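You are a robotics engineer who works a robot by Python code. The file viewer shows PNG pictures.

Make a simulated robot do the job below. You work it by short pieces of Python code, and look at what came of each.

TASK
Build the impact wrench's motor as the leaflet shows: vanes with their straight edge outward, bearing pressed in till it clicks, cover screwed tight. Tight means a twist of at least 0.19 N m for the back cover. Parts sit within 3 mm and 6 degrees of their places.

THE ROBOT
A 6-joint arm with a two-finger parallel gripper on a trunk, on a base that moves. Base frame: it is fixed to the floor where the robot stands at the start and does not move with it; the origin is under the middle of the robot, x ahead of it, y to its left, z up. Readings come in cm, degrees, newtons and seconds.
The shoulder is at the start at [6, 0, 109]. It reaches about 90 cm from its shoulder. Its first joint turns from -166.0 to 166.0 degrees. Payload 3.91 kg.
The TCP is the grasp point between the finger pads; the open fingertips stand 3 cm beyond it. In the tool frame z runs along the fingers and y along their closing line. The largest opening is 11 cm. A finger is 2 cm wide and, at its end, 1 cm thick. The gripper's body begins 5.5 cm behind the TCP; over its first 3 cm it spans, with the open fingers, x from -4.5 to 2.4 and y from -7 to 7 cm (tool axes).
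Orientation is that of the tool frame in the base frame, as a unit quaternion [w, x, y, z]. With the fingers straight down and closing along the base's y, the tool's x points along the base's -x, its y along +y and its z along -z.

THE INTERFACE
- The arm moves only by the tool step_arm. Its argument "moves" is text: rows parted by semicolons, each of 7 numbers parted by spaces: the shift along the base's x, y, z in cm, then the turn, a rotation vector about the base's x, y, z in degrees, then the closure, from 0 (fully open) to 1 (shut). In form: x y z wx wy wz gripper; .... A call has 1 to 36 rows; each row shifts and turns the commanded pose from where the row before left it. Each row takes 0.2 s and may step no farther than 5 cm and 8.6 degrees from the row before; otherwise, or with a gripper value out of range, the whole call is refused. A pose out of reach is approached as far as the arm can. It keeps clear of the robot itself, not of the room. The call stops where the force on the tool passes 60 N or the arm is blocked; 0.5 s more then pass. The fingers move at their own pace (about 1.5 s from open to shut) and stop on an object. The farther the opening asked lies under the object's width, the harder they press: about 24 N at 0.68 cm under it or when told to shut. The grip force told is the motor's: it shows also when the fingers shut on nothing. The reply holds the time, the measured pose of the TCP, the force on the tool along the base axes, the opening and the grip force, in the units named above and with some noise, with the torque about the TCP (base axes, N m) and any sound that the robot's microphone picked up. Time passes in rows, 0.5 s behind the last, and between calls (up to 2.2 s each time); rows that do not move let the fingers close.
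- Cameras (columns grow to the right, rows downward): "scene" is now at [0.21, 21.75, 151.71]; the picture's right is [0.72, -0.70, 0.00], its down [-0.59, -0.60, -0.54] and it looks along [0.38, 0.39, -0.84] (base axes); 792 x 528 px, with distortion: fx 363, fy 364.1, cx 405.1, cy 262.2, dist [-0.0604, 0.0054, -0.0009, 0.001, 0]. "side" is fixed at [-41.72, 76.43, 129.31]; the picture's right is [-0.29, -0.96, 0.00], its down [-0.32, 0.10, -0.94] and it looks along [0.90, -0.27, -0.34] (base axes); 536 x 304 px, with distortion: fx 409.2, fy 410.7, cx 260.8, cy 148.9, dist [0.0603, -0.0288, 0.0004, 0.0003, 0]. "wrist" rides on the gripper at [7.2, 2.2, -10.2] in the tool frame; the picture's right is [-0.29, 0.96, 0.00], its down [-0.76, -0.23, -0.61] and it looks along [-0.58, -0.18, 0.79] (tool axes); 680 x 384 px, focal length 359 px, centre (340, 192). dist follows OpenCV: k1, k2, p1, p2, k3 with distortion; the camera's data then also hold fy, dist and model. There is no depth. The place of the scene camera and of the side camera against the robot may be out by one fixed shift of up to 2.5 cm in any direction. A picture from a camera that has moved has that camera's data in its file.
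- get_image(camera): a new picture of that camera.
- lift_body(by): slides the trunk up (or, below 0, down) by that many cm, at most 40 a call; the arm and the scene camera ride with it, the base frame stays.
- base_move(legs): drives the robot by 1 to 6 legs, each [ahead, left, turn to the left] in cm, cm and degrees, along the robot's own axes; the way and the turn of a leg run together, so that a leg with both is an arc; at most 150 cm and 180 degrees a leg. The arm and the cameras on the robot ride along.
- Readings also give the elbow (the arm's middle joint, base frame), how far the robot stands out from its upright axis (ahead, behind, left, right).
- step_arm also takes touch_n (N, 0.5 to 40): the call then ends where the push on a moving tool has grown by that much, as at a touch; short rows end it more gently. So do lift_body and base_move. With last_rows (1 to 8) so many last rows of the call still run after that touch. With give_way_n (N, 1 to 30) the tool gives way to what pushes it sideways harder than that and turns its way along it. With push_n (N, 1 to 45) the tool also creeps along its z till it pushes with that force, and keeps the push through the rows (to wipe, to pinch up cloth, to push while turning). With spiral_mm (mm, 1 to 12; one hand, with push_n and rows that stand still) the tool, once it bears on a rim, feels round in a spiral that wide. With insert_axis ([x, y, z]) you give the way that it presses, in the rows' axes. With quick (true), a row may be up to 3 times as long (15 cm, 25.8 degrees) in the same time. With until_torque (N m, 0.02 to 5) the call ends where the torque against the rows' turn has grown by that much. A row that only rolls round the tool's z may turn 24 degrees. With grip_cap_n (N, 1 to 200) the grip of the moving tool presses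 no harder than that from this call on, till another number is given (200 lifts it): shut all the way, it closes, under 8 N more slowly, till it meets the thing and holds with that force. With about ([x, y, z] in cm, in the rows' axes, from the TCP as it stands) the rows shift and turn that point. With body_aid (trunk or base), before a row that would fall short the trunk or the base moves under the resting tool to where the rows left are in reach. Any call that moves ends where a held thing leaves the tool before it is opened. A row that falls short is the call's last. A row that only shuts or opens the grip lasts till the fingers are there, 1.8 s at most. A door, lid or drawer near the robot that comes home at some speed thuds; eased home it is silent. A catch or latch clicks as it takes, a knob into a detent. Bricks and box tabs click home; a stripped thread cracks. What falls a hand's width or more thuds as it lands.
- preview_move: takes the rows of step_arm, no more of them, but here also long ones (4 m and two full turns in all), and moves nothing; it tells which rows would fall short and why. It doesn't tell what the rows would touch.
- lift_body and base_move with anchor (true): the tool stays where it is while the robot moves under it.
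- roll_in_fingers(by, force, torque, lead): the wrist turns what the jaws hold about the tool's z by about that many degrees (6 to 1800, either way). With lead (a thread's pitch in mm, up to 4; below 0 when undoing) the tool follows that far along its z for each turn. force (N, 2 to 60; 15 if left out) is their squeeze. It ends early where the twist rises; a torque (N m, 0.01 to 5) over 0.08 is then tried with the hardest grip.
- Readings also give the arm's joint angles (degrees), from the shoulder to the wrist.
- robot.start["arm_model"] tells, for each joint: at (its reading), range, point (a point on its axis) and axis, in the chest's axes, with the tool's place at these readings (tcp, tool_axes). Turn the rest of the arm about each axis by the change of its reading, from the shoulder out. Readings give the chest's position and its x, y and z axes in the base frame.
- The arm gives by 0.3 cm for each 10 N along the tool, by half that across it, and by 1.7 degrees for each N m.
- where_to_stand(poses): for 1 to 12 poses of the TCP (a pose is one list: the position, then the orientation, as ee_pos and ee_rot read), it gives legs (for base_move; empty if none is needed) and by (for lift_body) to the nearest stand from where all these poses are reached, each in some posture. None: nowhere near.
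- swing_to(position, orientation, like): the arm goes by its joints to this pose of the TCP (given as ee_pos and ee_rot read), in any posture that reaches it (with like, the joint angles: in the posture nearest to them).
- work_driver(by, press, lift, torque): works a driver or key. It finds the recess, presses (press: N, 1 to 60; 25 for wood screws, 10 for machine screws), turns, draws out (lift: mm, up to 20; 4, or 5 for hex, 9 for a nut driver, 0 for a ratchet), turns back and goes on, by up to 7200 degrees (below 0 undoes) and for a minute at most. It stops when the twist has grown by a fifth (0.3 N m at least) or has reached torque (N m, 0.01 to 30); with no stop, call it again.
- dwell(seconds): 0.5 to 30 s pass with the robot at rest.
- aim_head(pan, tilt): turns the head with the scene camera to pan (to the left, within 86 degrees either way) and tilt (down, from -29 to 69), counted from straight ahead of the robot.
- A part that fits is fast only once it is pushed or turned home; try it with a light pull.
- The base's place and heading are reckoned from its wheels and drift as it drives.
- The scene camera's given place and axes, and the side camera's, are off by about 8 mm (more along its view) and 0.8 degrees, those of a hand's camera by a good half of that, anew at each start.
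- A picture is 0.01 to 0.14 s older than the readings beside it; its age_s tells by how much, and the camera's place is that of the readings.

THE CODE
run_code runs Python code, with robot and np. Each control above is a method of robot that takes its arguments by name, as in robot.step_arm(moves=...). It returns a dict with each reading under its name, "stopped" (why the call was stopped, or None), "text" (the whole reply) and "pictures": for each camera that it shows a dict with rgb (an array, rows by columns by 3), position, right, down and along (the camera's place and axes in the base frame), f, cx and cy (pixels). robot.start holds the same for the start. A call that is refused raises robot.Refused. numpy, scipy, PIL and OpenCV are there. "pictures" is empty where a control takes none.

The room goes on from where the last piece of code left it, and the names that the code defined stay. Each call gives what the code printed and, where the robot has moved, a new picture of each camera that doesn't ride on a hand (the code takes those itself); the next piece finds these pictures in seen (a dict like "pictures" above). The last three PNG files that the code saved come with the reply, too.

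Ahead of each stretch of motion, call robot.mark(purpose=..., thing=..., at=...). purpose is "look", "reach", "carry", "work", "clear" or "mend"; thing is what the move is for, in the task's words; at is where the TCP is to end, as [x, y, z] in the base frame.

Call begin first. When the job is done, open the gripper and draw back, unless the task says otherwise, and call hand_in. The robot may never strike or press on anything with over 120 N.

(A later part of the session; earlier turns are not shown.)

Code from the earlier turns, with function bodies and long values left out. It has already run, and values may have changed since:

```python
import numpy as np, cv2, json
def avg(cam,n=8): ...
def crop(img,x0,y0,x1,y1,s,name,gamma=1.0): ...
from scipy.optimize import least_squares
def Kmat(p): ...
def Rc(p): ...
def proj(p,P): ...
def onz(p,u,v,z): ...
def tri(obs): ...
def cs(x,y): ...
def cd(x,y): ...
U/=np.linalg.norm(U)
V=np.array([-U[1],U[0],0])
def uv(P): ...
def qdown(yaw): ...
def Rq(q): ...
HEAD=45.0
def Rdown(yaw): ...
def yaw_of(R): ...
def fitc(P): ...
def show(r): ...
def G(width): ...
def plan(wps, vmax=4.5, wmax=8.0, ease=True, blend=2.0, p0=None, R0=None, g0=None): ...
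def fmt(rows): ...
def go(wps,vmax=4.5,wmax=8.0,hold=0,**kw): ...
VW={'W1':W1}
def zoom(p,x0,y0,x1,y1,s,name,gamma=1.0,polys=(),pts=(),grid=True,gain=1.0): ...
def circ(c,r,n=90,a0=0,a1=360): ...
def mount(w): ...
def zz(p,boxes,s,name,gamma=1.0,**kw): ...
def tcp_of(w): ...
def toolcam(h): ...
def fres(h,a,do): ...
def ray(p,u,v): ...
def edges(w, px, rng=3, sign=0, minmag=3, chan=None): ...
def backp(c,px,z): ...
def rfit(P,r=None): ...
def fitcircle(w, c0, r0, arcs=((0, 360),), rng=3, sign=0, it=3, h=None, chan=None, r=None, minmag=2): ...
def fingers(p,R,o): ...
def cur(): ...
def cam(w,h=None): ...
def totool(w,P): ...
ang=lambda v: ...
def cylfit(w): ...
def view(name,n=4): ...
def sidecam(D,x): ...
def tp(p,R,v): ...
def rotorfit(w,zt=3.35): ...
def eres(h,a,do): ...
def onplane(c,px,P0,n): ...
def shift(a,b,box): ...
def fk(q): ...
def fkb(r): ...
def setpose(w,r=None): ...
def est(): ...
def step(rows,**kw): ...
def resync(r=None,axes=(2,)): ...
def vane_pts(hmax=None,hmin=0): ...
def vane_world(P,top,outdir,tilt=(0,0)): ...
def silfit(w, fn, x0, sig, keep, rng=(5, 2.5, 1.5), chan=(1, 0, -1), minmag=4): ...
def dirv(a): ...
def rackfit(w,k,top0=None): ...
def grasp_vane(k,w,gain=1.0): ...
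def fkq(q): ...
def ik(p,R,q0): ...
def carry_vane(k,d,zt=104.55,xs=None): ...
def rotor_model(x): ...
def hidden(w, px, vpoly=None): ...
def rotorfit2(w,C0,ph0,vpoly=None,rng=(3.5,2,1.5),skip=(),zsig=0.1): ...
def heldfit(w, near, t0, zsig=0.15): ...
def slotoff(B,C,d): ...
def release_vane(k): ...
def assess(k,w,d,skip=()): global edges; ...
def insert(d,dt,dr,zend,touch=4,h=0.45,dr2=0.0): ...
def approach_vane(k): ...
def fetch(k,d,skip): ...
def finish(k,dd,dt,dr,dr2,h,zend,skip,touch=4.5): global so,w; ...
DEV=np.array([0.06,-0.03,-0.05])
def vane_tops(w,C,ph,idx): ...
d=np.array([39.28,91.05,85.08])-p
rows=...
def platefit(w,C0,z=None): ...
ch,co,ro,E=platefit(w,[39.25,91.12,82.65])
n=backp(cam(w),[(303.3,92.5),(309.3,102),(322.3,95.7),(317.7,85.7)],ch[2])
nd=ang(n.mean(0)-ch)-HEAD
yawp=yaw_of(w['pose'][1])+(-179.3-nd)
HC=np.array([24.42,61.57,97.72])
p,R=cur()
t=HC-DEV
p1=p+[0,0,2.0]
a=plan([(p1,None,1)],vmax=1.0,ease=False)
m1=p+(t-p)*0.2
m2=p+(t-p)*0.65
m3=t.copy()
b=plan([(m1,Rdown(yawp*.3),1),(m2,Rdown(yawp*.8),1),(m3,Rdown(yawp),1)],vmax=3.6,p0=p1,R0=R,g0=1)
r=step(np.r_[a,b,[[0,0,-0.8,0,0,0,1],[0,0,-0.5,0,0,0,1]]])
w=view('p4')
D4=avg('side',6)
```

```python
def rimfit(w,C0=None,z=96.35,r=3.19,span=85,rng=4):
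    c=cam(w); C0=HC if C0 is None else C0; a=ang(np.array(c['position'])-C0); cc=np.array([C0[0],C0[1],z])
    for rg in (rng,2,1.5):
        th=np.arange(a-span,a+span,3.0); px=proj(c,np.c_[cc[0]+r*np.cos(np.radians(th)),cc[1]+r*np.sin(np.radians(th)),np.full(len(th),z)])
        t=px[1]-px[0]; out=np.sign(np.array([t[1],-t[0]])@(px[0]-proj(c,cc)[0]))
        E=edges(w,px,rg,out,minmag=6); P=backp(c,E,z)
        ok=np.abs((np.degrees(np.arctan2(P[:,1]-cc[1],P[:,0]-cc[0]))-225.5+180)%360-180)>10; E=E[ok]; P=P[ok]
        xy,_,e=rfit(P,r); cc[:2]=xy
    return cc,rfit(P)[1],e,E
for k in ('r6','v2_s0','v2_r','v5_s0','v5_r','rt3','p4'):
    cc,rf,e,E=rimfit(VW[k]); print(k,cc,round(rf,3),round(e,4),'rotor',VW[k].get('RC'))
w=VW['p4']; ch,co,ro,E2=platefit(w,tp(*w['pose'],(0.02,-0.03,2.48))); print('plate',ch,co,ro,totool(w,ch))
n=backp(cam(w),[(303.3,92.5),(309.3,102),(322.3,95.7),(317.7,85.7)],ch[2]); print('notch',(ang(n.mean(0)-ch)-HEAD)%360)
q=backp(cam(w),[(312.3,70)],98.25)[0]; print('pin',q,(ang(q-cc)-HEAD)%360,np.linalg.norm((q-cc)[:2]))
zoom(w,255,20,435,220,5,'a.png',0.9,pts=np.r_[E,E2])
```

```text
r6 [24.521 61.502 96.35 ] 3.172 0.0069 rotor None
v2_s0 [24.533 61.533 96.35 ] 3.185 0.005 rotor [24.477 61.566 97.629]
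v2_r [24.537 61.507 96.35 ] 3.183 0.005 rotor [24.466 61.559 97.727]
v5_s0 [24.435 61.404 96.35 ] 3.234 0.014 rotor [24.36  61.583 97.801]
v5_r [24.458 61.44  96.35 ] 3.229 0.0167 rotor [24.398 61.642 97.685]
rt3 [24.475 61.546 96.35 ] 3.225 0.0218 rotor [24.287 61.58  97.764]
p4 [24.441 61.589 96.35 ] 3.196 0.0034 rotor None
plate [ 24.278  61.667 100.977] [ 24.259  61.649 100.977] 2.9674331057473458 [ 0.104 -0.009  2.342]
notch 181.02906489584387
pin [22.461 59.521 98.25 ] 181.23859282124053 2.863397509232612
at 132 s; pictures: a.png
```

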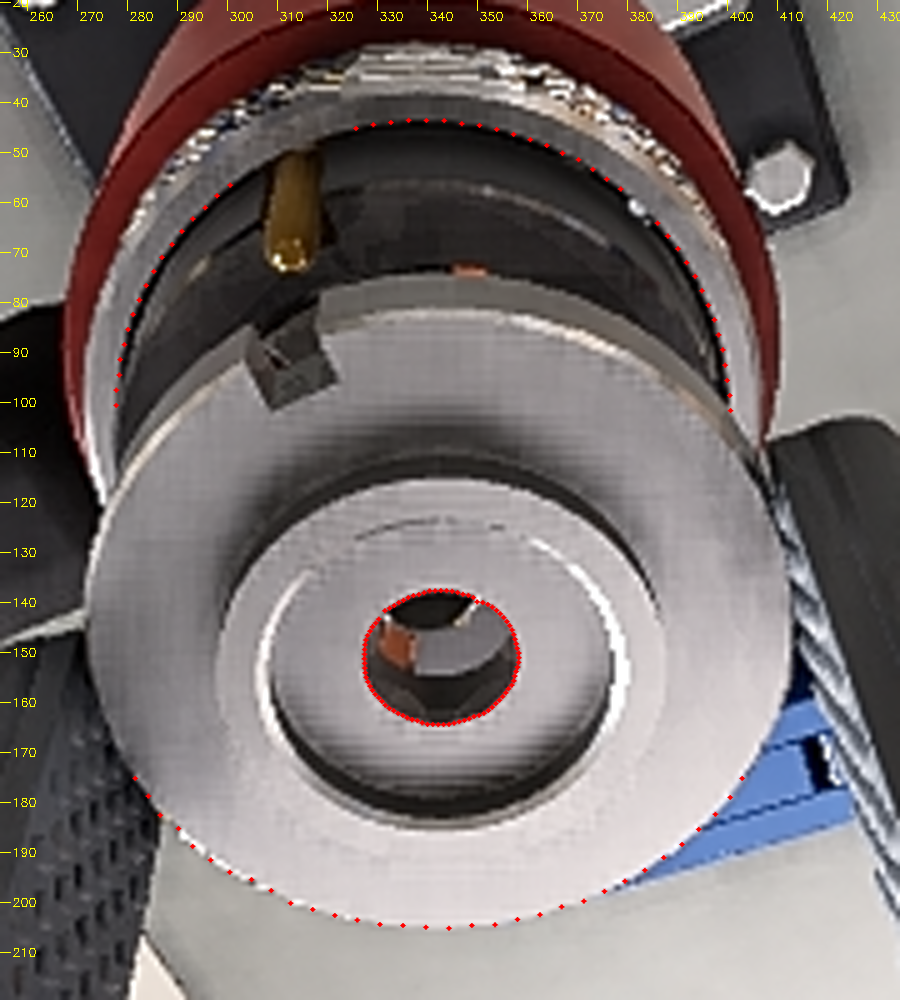

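```python
c=cam(w); print('plate bottom centre',tp(*w['pose'],(0.022,-0.033,3.1)))
zoom(w,322,132,362,168,24,'a.png',0.9)
for z,r_ in ((99.45,0.59),(99.55,0.5)):
    P=backp(c,[(331.5,143),(335,144.8),(338.5,145.3),(342,145),(346,143.5),(349.7,139.7)],z)
    s=least_squares(lambda x:np.linalg.norm(P[:,:2]-x,axis=1)-r_,[24.3,61.6]); print(z,s.x,s.fun)
```

```text
plate bottom centre [ 24.357  61.704 100.219]
99.45 [24.346 61.528] [-0.01   0.003  0.002  0.004  0.006 -0.011]
99.55 [24.379 61.562] [ 0.013  0.004 -0.009 -0.01   0.001  0.013]
at 132 s; pictures: a.png
```

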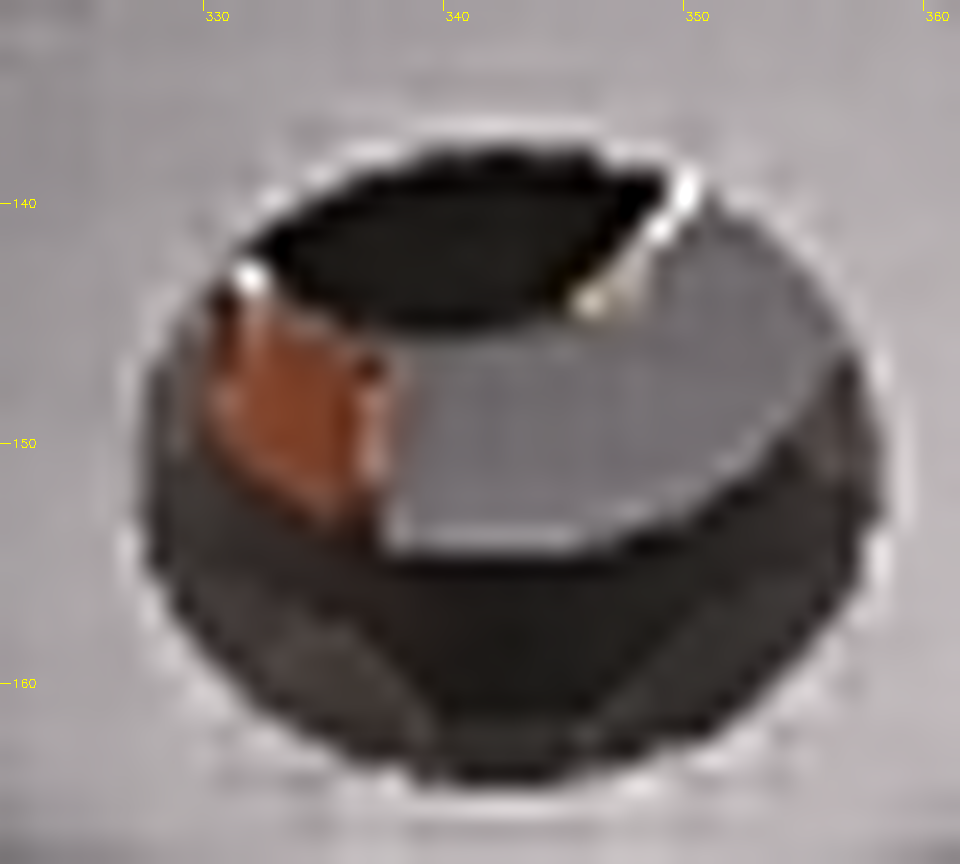

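```python
rows=[[0.02,-0.10,-0.2,0,0,0,1]]+[[0,0,-0.2,0,0,0,1]]*4+[[0,0,-0.4,0,0,0,1]]*2+[[0,0,-0.2,0,0,0,1]]*6
r=step(rows,touch_n=5)
if r['stopped']: resync()
w=view('p5'); zoom(w,255,40,435,220,5,'a.png',0.9)
D4=avg('side',6); zoom(D4,205,150,270,205,12,'b.png',0.8)
```

```text
t 134.4 pos [ 24.57  61.5  101.04] yaw -6.3 dev [0.19 0.   0.74] [ 0.53 -0.1   0.21] F [-1.2, 0.1, 2.2] T [0.0, 0.0, -0.01] open 5.85 gf 24.0
   > stopped in row 11: the force on the tool changed by as much as was asked; the commanded pose now lies on the row's line, as far along as the tool got
at 134 s; pictures: scene, side, a.png, b.png
```

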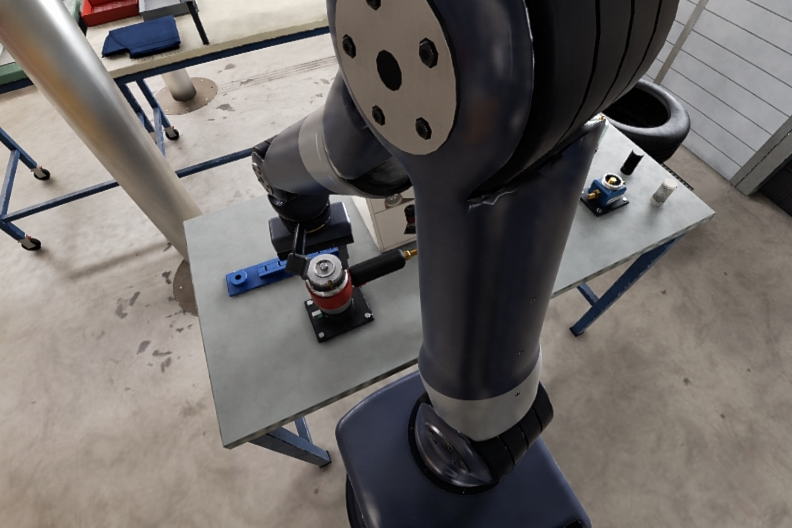

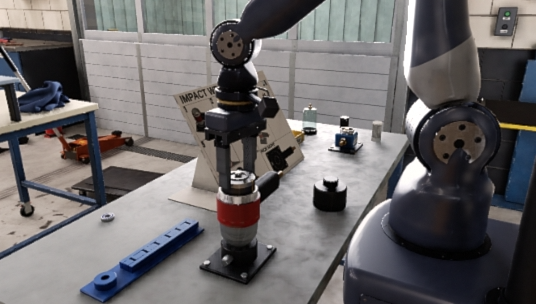

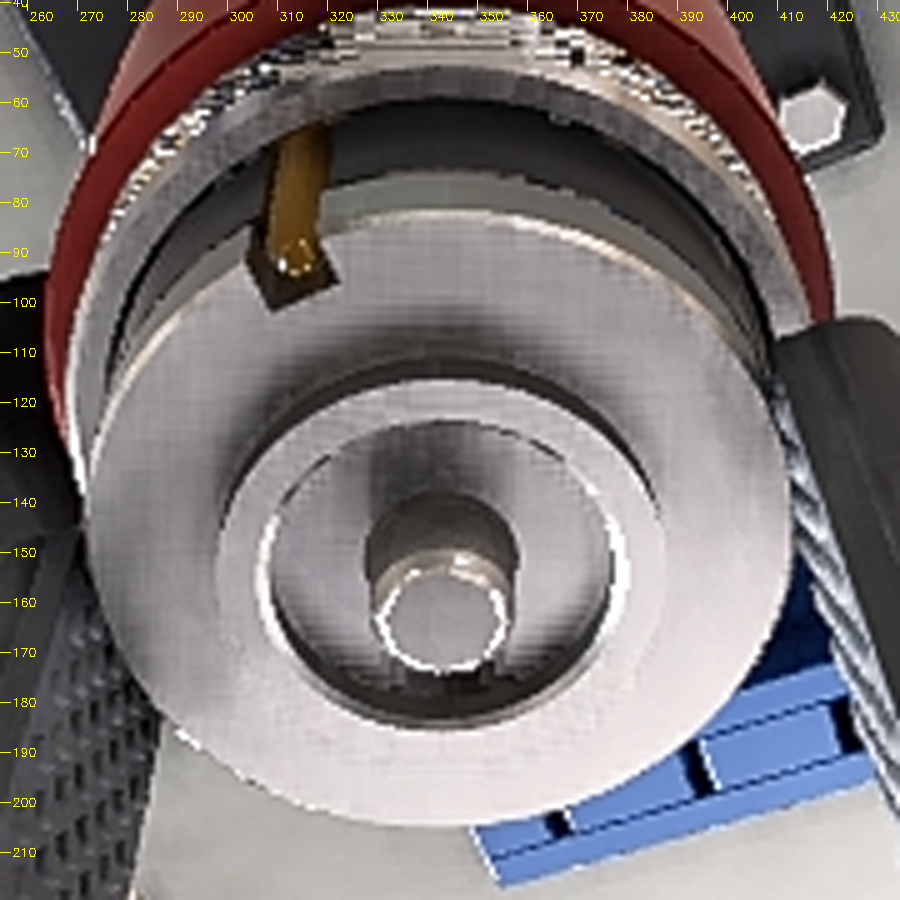

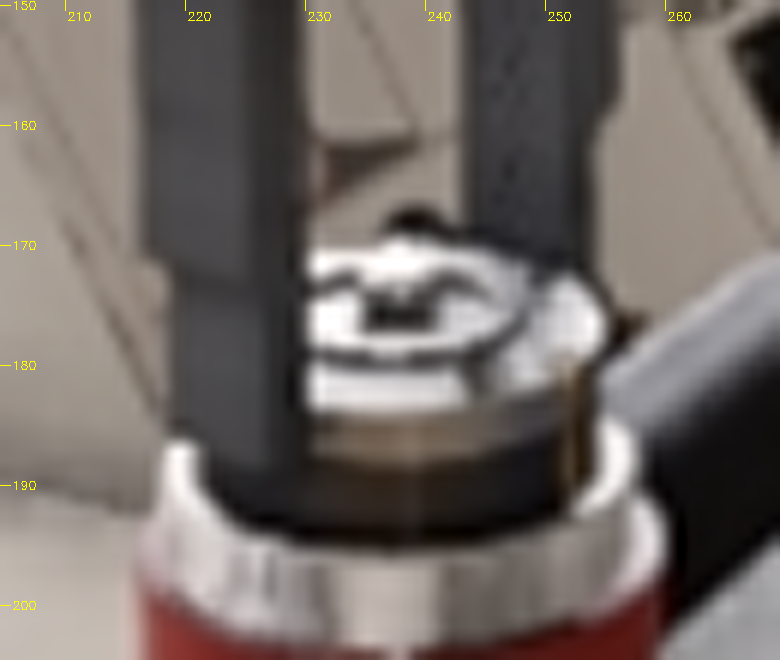

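```python
p,R=cur(); robot.mark(purpose='clear',thing='end plate',at=[p[0],p[1],104.8])
rows=np.r_[[[0,0,0,0,0,0,G(6.8)]],plan([(p+[0,0,1.3],None,G(6.8)),(p+[0,0,3.8],Rdown(-3),G(5.5))],vmax=1.8,g0=G(6.8))]
r=step(rows)
w=view('p6'); ch,co,ro,E2=platefit(w,[24.4,61.55,98.42]); cc,rf,e,E=rimfit(w); print(ch,co,ro,'rim',cc,rf)
zoom(w,265,10,425,180,6,'a.png',0.9,pts=np.r_[E2])
D4=avg('side',6); zoom(D4,205,150,270,205,12,'b.png',0.8)
```

```text
t 136.0 pos [ 24.6   61.65 104.86] yaw -2.9 dev [0.22 0.15 0.03] [0.06 0.18 0.12] F [-0.5, 0.2, 0.1] T [0.0, -0.02, -0.02] open 5.54 gf 0.1
[24.381 61.461 98.795] [24.335 61.447 98.795] 2.9864716650858134 rim [24.485 61.571 96.35 ] 3.1883435786676126
at 136 s; pictures: scene, side, a.png, b.png
```

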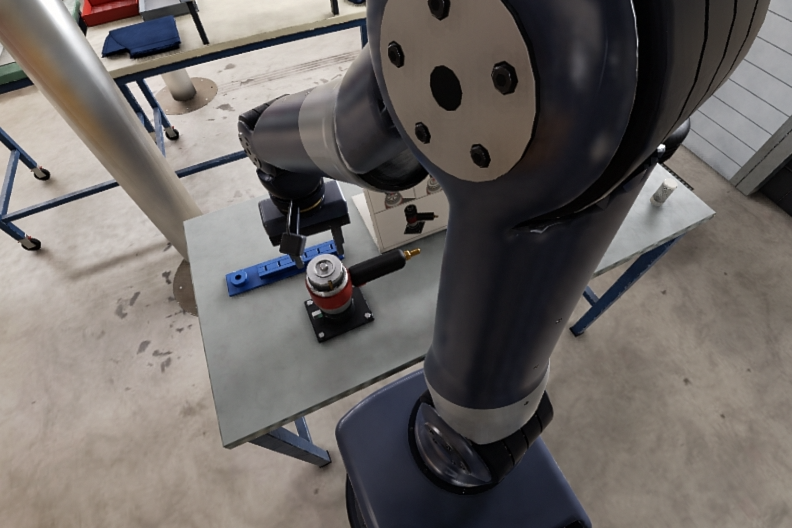

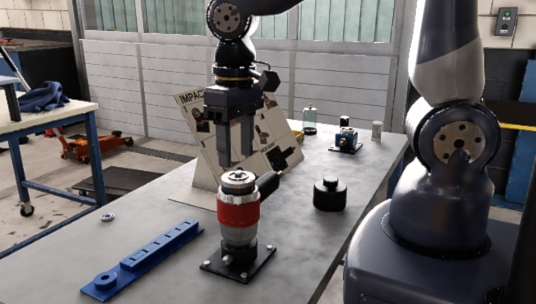

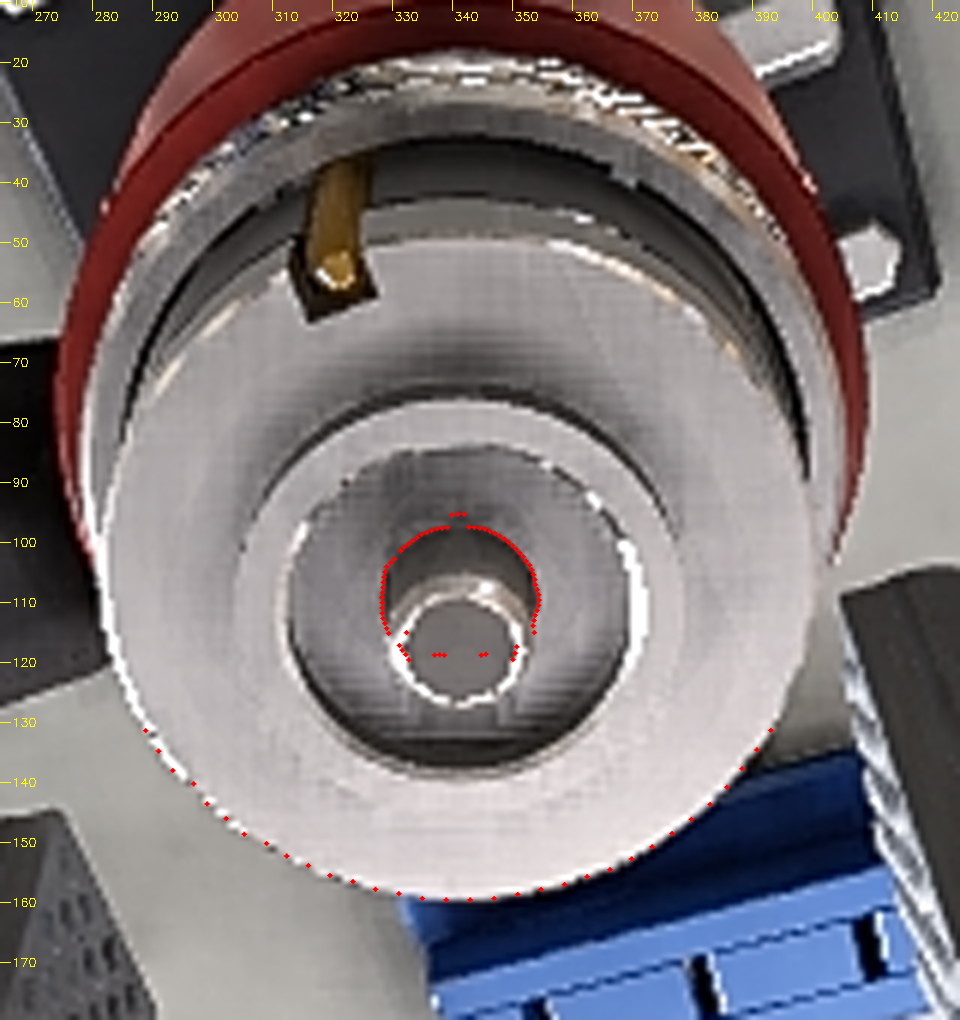

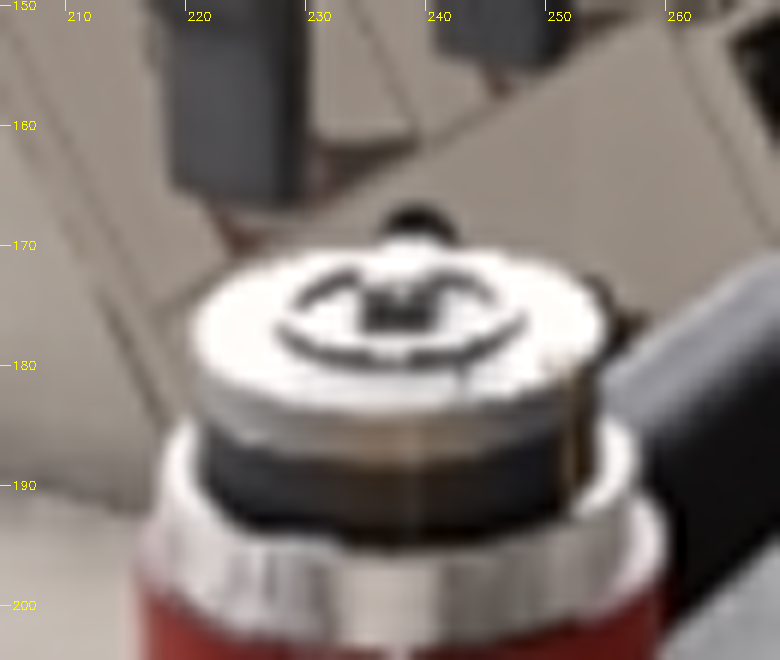

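```python
BP=np.array([47.75,85.8,82.9])
robot.mark(purpose='reach',thing='bearing',at=[BP[0],BP[1],85.4])
p,R=cur(); m=p+(BP-p)*0.3; m[2]=103.5
t2=BP-(BP-p)*0.04; t2[2]=92; t=BP-[0.09,-0.05,0]; t[2]=88.2
go([(m,Rdown(-1),G(4.8)),(t2,Rdown(0),G(4.4)),(t,Rdown(0),G(4.4))],vmax=4.2)
w=view('b1'); c=cam(w)
def bearfit(w,C0,rng=4):
    c=cam(w); a=ang(-w['pose'][1].as_matrix()[:2,0])-17
    ch,rh,e,Eh=fitcircle(w,C0,0.62,rng=rng,sign=1)
    cb,rb,e1,Eb=fitcircle(w,ch,rh*2.08,rng=2.5,sign=-1,chan=(-1,0,1))
    co,ro,e2,Eo=fitcircle(w,ch,rh*2.42,arcs=((a-70,a+70),),rng=2.5,sign=0)
    print('hole',ch,round(rh,3),'seal',cb,round(rb,3),'outer',co,round(ro,3),round(e2,4)); return ch,cb,rb,np.r_[Eh,Eb,Eo]
zoom(w,290,70,400,180,9,'a.png',1.0)
D4=avg('side',6); zoom(D4,80,185,135,235,16,'b.png',1.0)
```

```text
t 139.5 pos [47.83 85.72 88.39] yaw 0.3 dev [ 0.17 -0.13  0.19] [ 0.14 -0.25  0.33] F [-0.2, -0.4, 0.8] T [-0.02, -0.02, -0.01] open 4.36 gf 0.1
at 139 s; pictures: scene, side, a.png, b.png
```

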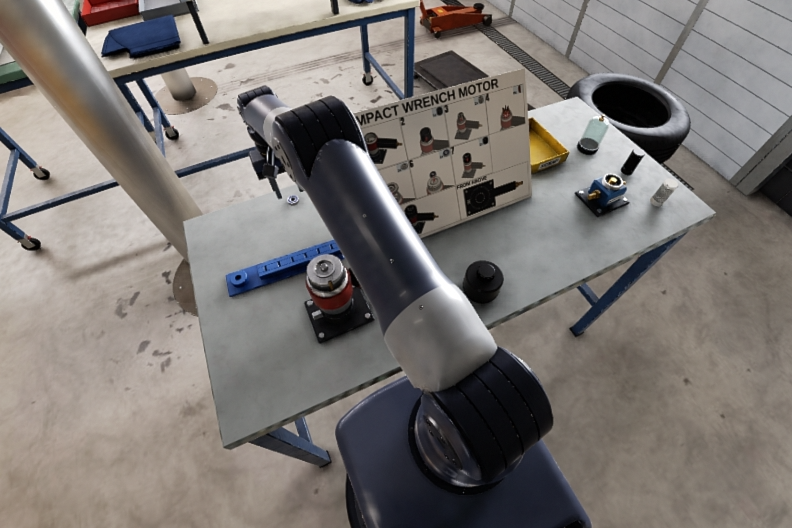

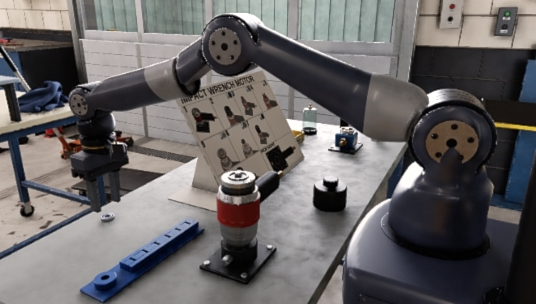

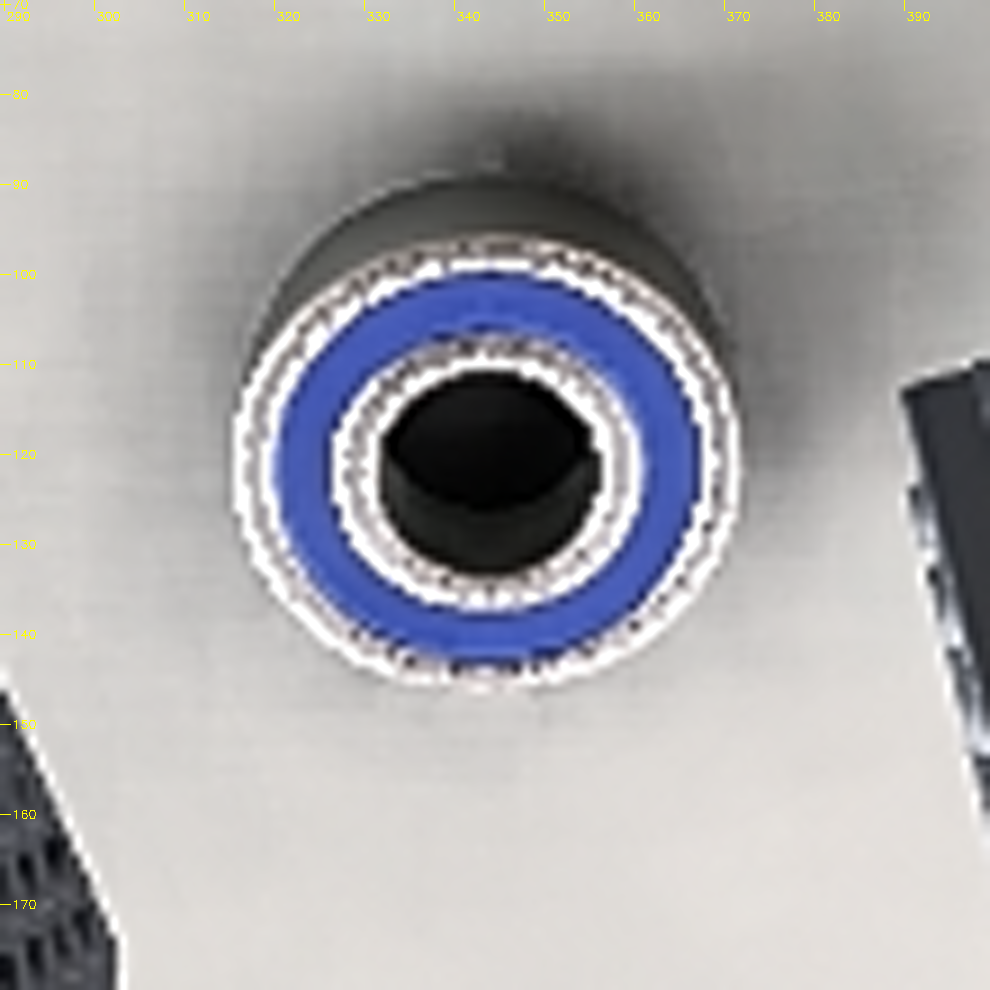

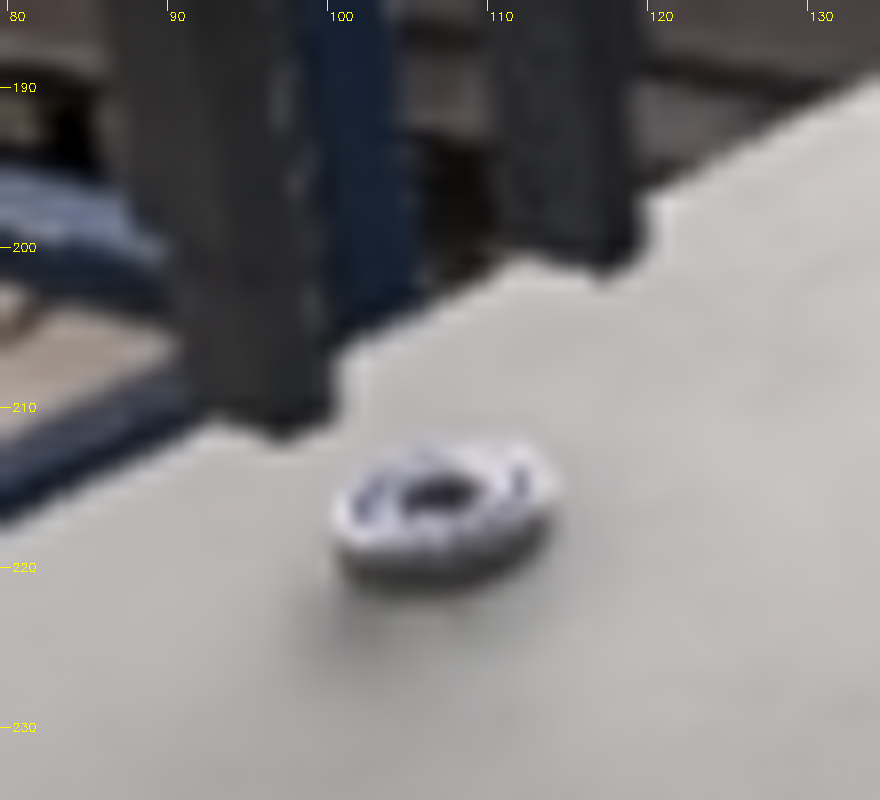

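```python
def bearfit(w,C0,rng=4):
    c=cam(w); a=ang(-w['pose'][1].as_matrix()[:2,0])-17
    cb,rb,e1,Eb=fitcircle(w,C0,1.19,rng=rng,sign=-1,chan=(-1,0,1))
    ci,ri,e,Ei=fitcircle(w,cb,rb*0.72,rng=2.5,sign=1,chan=(-1,0,1))
    print('seal out',cb,round(rb,3),'seal in',ci,round(ri,3)); return (cb+ci)/2,(rb+ri)/2,np.r_[Eb,Ei]
for z in (82.7,82.9):
    C0=backp(c,[(343.7,122)],z)[0]; bc,br,E=bearfit(w,C0)
    o=rfit(backp(c,np.array([(315.3,121),(319,108),(330,98.3),(344,95.3),(358,98.5),(369,109),(372,121),(366,137),(355,144.5),(344,146.5),(331,144),(320,135)]),z))
    h=rfit(backp(c,np.array([(331.5,122),(335,113.7),(344,110.5),(353,113.7),(356.3,122),(352.5,130.3),(344,133.3),(335,130.3)]),z)); print(z,'outer',o,'hole',h)
    for dz in (0.7,0.8,0.9): print('  bottom',dz,rfit(backp(c,np.array([(323,97.5),(332,91),(344,88.8),(356,91.5),(365,98.5)]),z-dz),o[1])[0],rfit(backp(c,np.array([(333,120.5),(338,125),(344,126.5),(350,124.7),(354.5,120)]),z-dz),h[1])[0])
```

```text
seal out [48.055 85.889 82.7  ] 1.181 seal in [48.06 85.89 82.7 ] 0.865
82.7 outer (array([48.042, 85.886]), np.float64(1.4170571597249233), np.float64(0.004246397505239474)) hole (array([48.039, 85.895]), np.float64(0.6306397977921884), np.float64(0.0065397083293767255))
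  bottom 0.7 [48.024 85.865] [48.014 85.878]
  bottom 0.8 [48.057 85.885] [48.06  85.905]
  bottom 0.9 [48.091 85.905] [48.106 85.931]
seal out [47.966 85.838 82.9  ] 1.167 seal in [47.972 85.838 82.9  ] 0.855
82.9 outer (array([47.953, 85.835]), np.float64(1.3996684964823487), np.float64(0.004197880214796501)) hole (array([47.95 , 85.844]), np.float64(0.6228976844861406), np.float64(0.006462804876401329))
  bottom 0.7 [47.938 85.816] [47.93  85.829]
  bottom 0.8 [47.972 85.836] [47.976 85.856]
  bottom 0.9 [48.005 85.856] [48.022 85.883]
at 139 s; pictures: none, as the robot has not moved
```

```python
p,R=w['pose']; d=np.array([47.98,85.85,85.5])-p; print(d)
rows=[[d[0]*.6,d[1]*.6,-0.7,0,0,0,G(4.1)],[d[0]*.4,d[1]*.4,-0.9,0,0,0,G(3.9)],[0,0,(d[2]+1.6)*.6,0,0,0,G(3.7)],[0,0,(d[2]+1.6)*.4,0,0,0,G(3.6)]]
r=step(rows)
def bear3(w,C0):
    bc,br,E=bearfit(w,C0); o=np.array(cam(w)['position']); X=o+(bc-o)*1.011/br; print('bearing',X,'tool',totool(w,X)); return X,E
w=view('b2'); X,E=bear3(w,[47.97,85.85,82.85])
zoom(w,290,90,400,200,8,'a.png',1.0,pts=E)
```

```text
[ 0.154  0.128 -2.891]
t 141.3 pos [47.97 86.05 85.42] yaw 0.3 dev [0.15 0.07 0.11] [0.07 0.05 0.34] F [0.0, 1.0, -0.3] T [0.03, -0.01, 0.0] open 3.6 gf 0.0
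seal out [47.943 85.851 82.85 ] 1.163 seal in [47.947 85.852 82.85 ] 0.856
bearing [47.955 85.857 82.831] tool [ 0.148 -0.131  2.587]
at 141 s; pictures: scene, side, a.png
```

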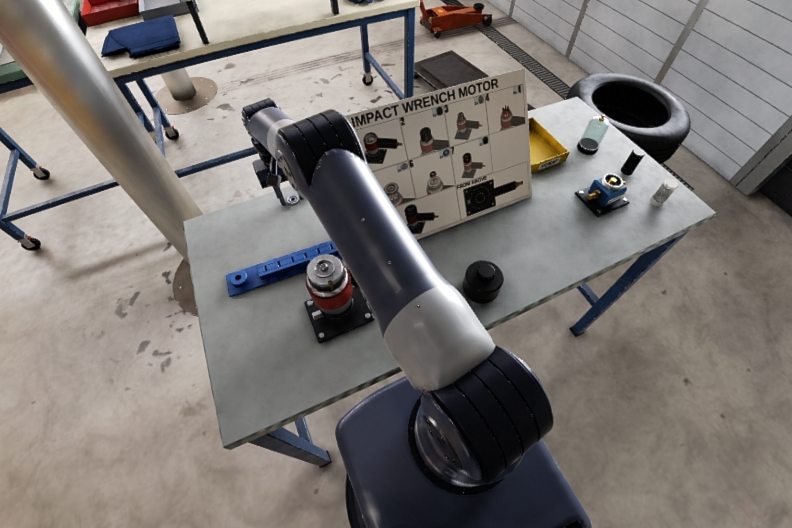

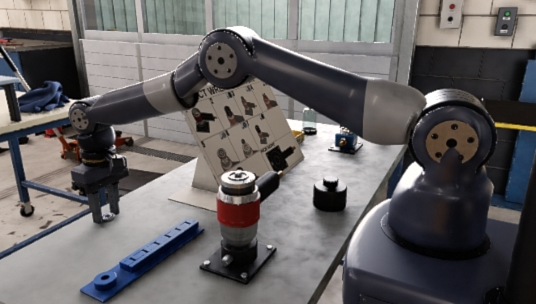

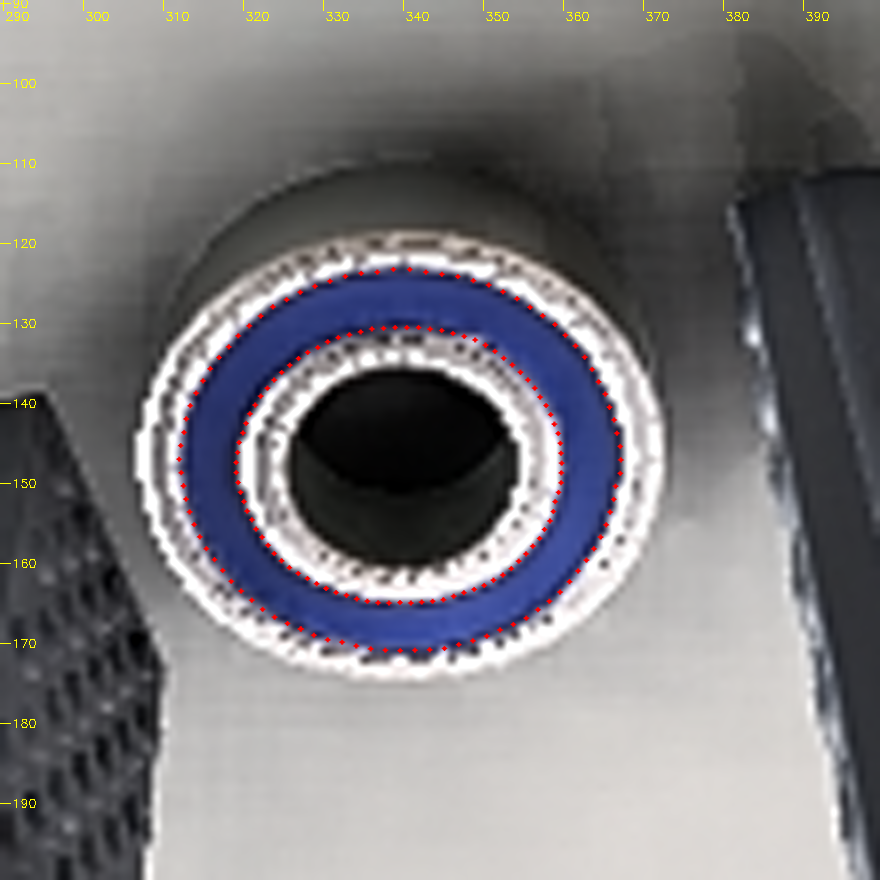

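```python
r=step([[0,0,0,0,0,0,1]])
w=view('b3'); X,E=bear3(w,[47.88,85.95,82.83]); tb=totool(w,X)
assert 2.5<r['opening']<2.9
HC=np.array([24.46,61.55,97.72])
p,R=cur(); t=HC-np.array([0.12,0.05,0])-R.apply([tb[0],tb[1],0]); t[2]=103.5
robot.mark(purpose='carry',thing='bearing',at=[HC[0],HC[1],101.9])
p1=p+[0,0,2.0]
a=plan([(p1,None,1)],vmax=1.0,ease=False)
m1=p+(t-p)*0.2; m1[2]=96; m2=p+(t-p)*0.65; m2[2]=104.5; m3=t.copy(); m3[2]=104.8
b=plan([(m1,None,1),(m2,None,1),(m3,None,1)],vmax=3.6,p0=p1,R0=R,g0=1)
r=step(np.r_[a,b,[[0,0,-0.8,0,0,0,1],[0,0,-0.5,0,0,0,1]]])
w=view('b4'); X,E=bear3(w,tp(*w['pose'],tb)); zoom(w,265,20,425,200,6,'a.png',0.9,pts=E)
D4=avg('side',6); zoom(D4,205,145,270,205,12,'b.png',0.8)
cc,rf,e,E=rimfit(w); print('rim',cc,rf,e)
```

```text
t 141.8 pos [47.91 86.04 85.42] yaw 0.3 dev [0.1  0.07 0.11] [0.   0.05 0.35] F [0.2, 0.0, -0.5] T [-0.02, 0.02, 0.01] open 2.64 gf 24.0
   > mean force: [-0.05, -0.09, 0.18]
seal out [47.83  85.953 82.83 ] 1.162 seal in [47.833 85.952 82.83 ] 0.858
bearing [47.838 85.956 82.817] tool [ 0.112 -0.01   2.599]
t 145.7 pos [ 24.55  61.57 103.7 ] yaw 0.3 dev [ 0.14 -0.02  0.2 ] [-0.    0.01  0.35] F [0.1, 0.6, -0.1] T [0.02, 0.01, 0.0] open 2.64 gf 23.6
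seal out [ 24.478  61.484 101.106] 1.16 seal in [ 24.48   61.482 101.106] 0.862
bearing [ 24.478  61.482 101.108] tool [ 0.111 -0.012  2.597]
rim [24.452 61.556 96.35 ] 3.1875540093148276 0.005009720031639464
at 146 s; pictures: scene, side, a.png, b.png
```

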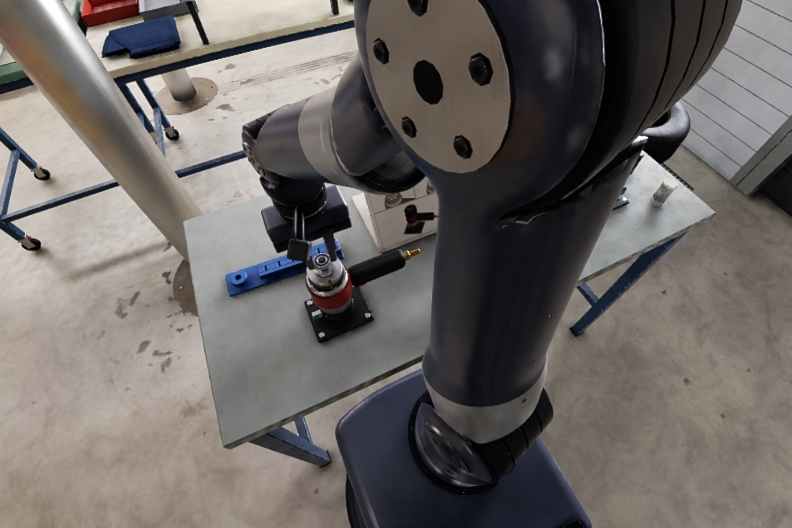

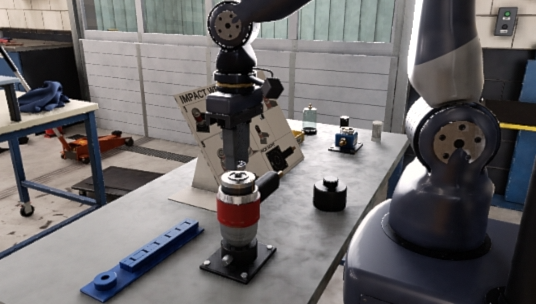

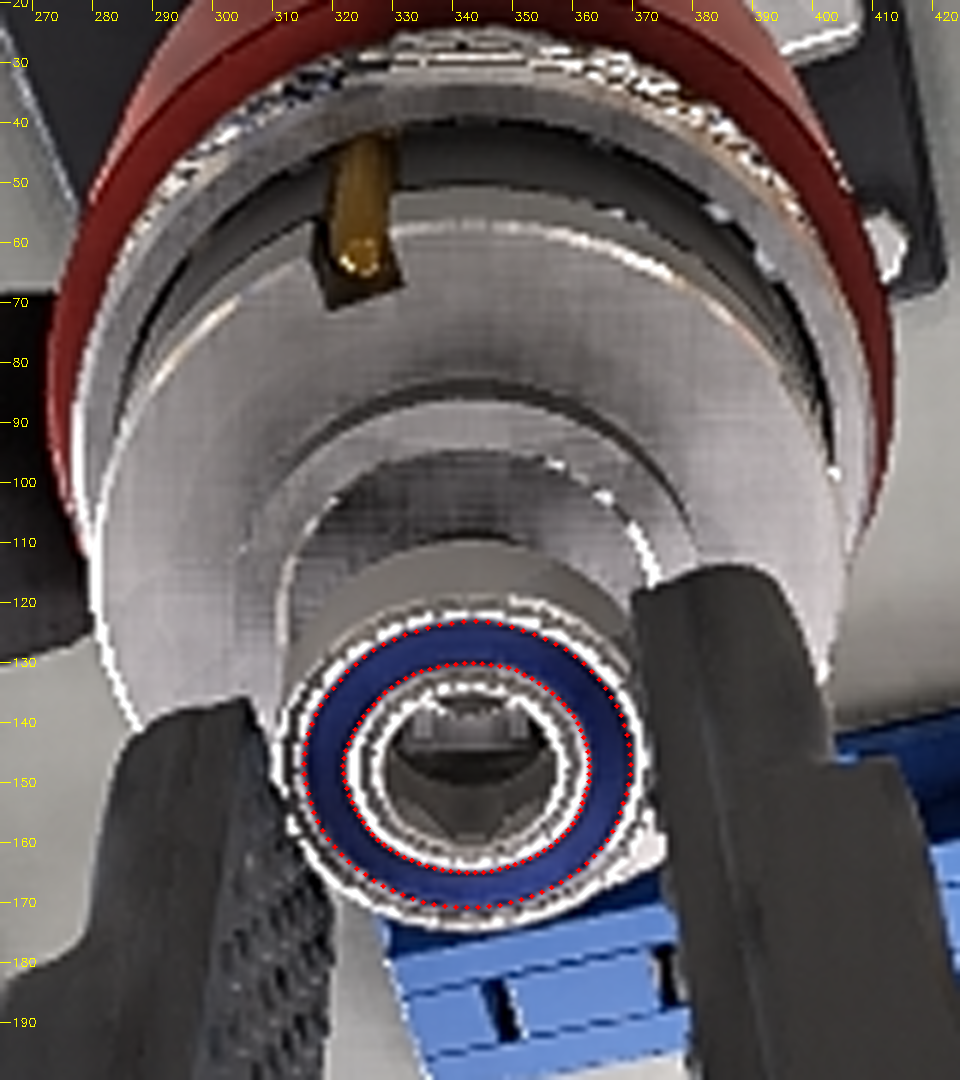

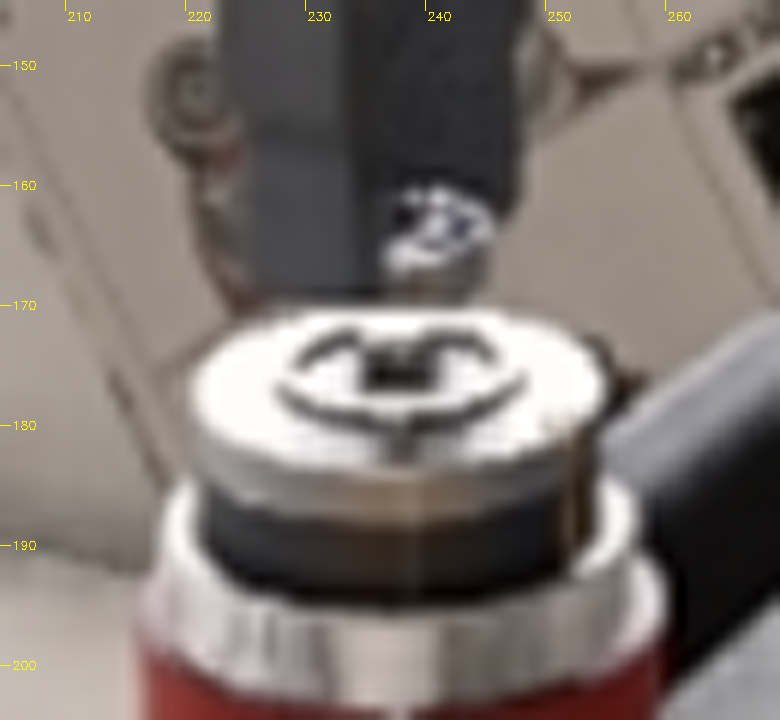

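```python
w6=VW['p6']; c6=cam(w6); r6=rimfit(w6)[0]
for z in (99.5,99.6): print('shaft',z,backp(c6,[(341.2,118.2)],z)[0]-r6)
pk6=np.array([(311.3,112),(316,97),(328,87),(341,83.7),(355,87),(366,97),(371,112),(366,127),(355,136),(341,139.3),(327,136),(316,126)])
for z in (98.8,98.9): o=rfit(backp(c6,pk6,z)); print('pocket',z,o[0]-r6[:2],o[1])
for z in (98.4,98.5,98.6):
    o=rfit(backp(c6,np.array([(281.7,103),(285,122),(300,143.5),(320,156),(341,159.7),(365,154.7),(385,141),(397,120),(399.3,100),(341,49.2),(365,53.5),(298,65)]),z)); print('plate',z,o[0]-r6[:2],o[1])
w=VW['b4']; c=cam(w)
for z in (98.8,98.9):
    print('now pocket',z,rfit(backp(c,np.array([(311.7,122),(314,111),(320.5,102.7),(332,96.3),(343,94.7),(357,97),(365.3,102.7),(371.5,110.5),(374,116)]),z),1.52)[0])
print('now shaft',[least_squares(lambda x:np.linalg.norm(backp(c,[(336,136.3),(339,137.7),(343,138.5),(347,137.7),(350,136.3)],99.55)[:,:2]-x,axis=1)-0.5,[24.4,61.5]).x])
print('bearing bottom',tp(*w['pose'],(0.111,-0.012,3.4)))
```

```text
shaft 99.5 [ 0.013 -0.051  3.15 ]
shaft 99.6 [-0.031 -0.073  3.25 ]
pocket 98.8 [ 0.063 -0.022] 1.4957552991018574
pocket 98.9 [ 0.02  -0.043] 1.4868098477804559
plate 98.4 [ 0.077 -0.037] 3.005287654225711
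plate 98.5 [ 0.035 -0.057] 2.9877446513351016
plate 98.6 [-0.006 -0.077] 2.9702016565353007
now pocket 98.8 [24.534 61.559]
now pocket 98.9 [24.501 61.539]
now shaft [array([24.378, 61.469])]
bearing bottom [ 24.477  61.482 100.305]
at 146 s; pictures: none, as the robot has not moved
```

```python
rows=[[0,0.02,-0.3,0,0,0,1]]+[[0,0,-0.2,0,0,0,1]]*10
r=step(rows,touch_n=6)
if r['stopped']: resync()
w=view('b5'); X,E=bear3(w,tp(*w['pose'],tb)); zoom(w,275,60,415,210,7,'a.png',0.9)
D4=avg('side',6); zoom(D4,205,150,270,205,12,'b.png',0.8)
```

```text
t 148.0 pos [ 24.47  61.54 102.27] yaw 0.3 dev [ 0.06 -0.06  1.07] [0.07 0.01 0.34] F [-0.7, 0.8, 2.1] T [0.05, 0.01, 0.03] open 2.64 gf 24.1
   > stopped in row 9: the force on the tool changed by as much as was asked; the commanded pose now lies on the row's line, as far along as the tool got
seal out [24.403 61.458 99.67 ] 1.144 seal in [24.407 61.457 99.67 ] 0.852
bearing [24.494 61.509 99.499] tool [ 0.012 -0.044  2.771]
at 148 s; pictures: scene, side, a.png, b.png
```

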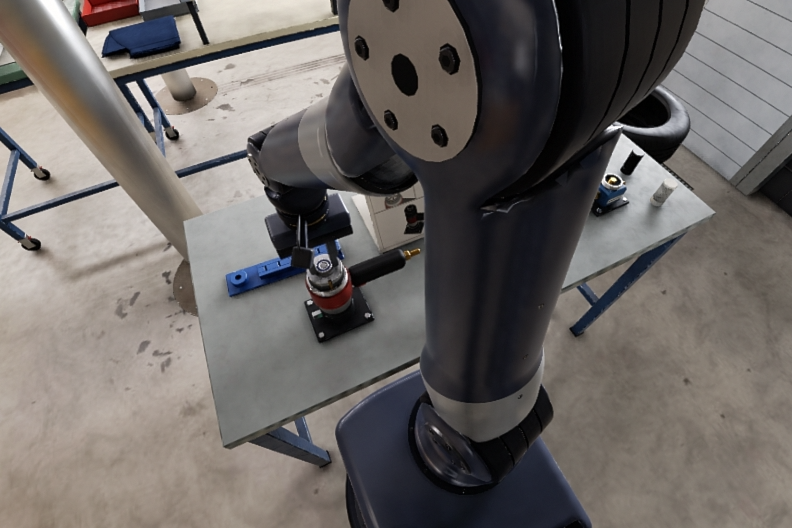

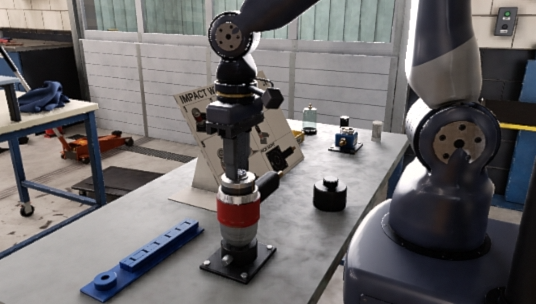

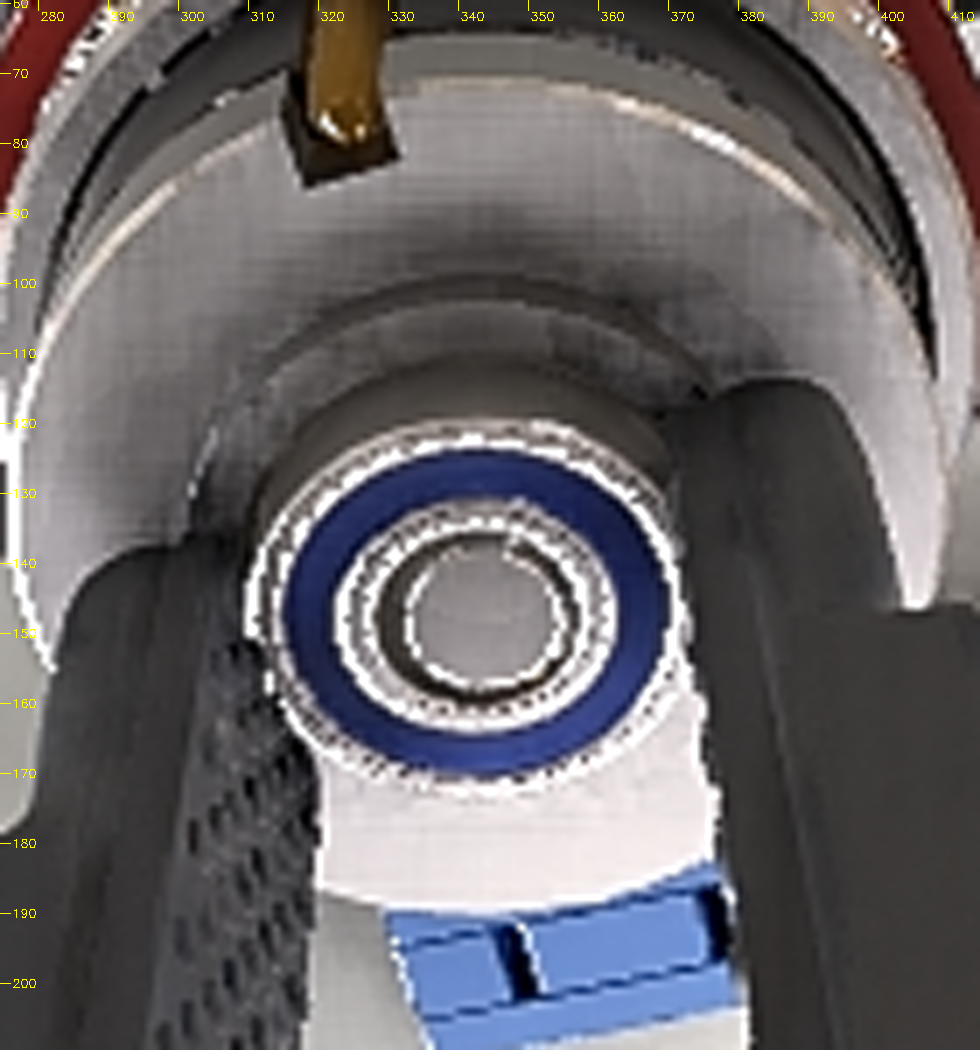

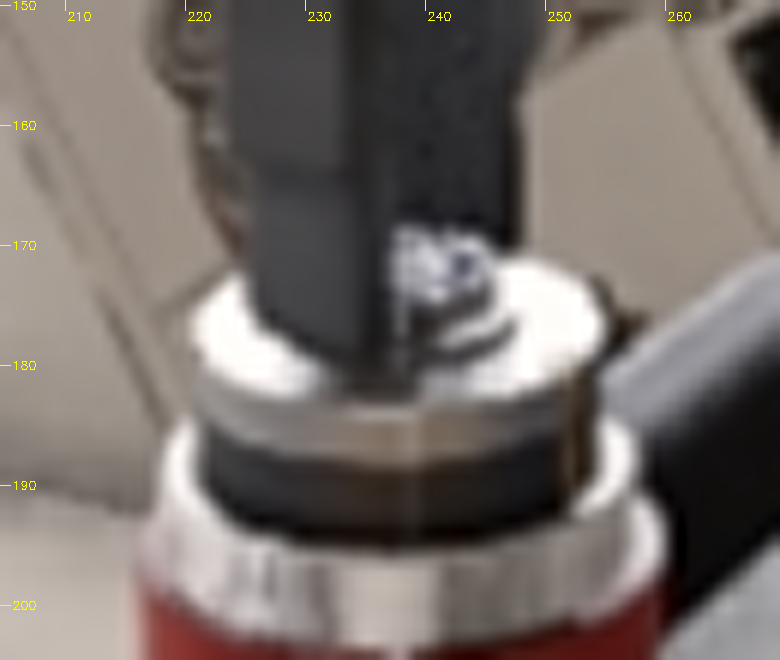

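```python
def bear_pose(w,C0):
    c=cam(w); Es=[]
    cb,rb,e1,Eb=fitcircle(w,C0,1.165,rng=3,sign=-1,chan=(-1,0,1)); ci,ri,e,Ei=fitcircle(w,cb,0.857,rng=2.5,sign=1,chan=(-1,0,1))
    def res(x):
        n=np.array([x[3],x[4],1.0]); n/=np.linalg.norm(n); o=[]
        for E,r_ in ((Eb,1.1615),(Ei,0.8595)): o.append(np.linalg.norm(onplane(c,E,x[:3],n)-x[:3],axis=1)-r_)
        return np.concatenate(o)
    s=least_squares(res,np.r_[cb,0,0],loss='soft_l1',f_scale=0.01); x=s.x
    print('centre',x[:3],'tool',totool(w,x[:3]),'normal lean u,v deg',np.degrees([x[3:]@U[:2],x[3:]@V[:2]]).round(2)); return x
for k in ('b3','b4','b5'): x=bear_pose(VW[k],tp(*VW[k]['pose'],tb))
w=VW['b5']; c=cam(w); print('rim',rimfit(w)[0])
print('boss',rfit(backp(c,np.array([(301.7,131),(305,121),(314,111),(328,104.3),(343,102),(358,104),(372,113)]),98.88),1.87)[0],'b4 boss',rfit(backp(cam(VW['b4']),np.array([(305,110),(314,96),(328,88.5),(343,86),(358,88.5),(372,97),(380,108)]),98.88),1.87)[0])
zoom(w,295,95,385,185,12,'a.png',0.6)
```

```text
centre [47.839 85.957 82.814] tool [ 0.11  -0.011  2.602] normal lean u,v deg [ 0.11 -0.18]
centre [ 24.486  61.488 101.091] tool [ 0.101 -0.014  2.614] normal lean u,v deg [ 0.15 -0.29]
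centre [24.402 61.457 99.68 ] tool [ 0.113 -0.014  2.589] normal lean u,v deg [0.15 2.55]
rim [24.452 61.596 96.35 ]
boss [24.519 61.512] b4 boss [24.462 61.499]
at 148 s; pictures: a.png
```

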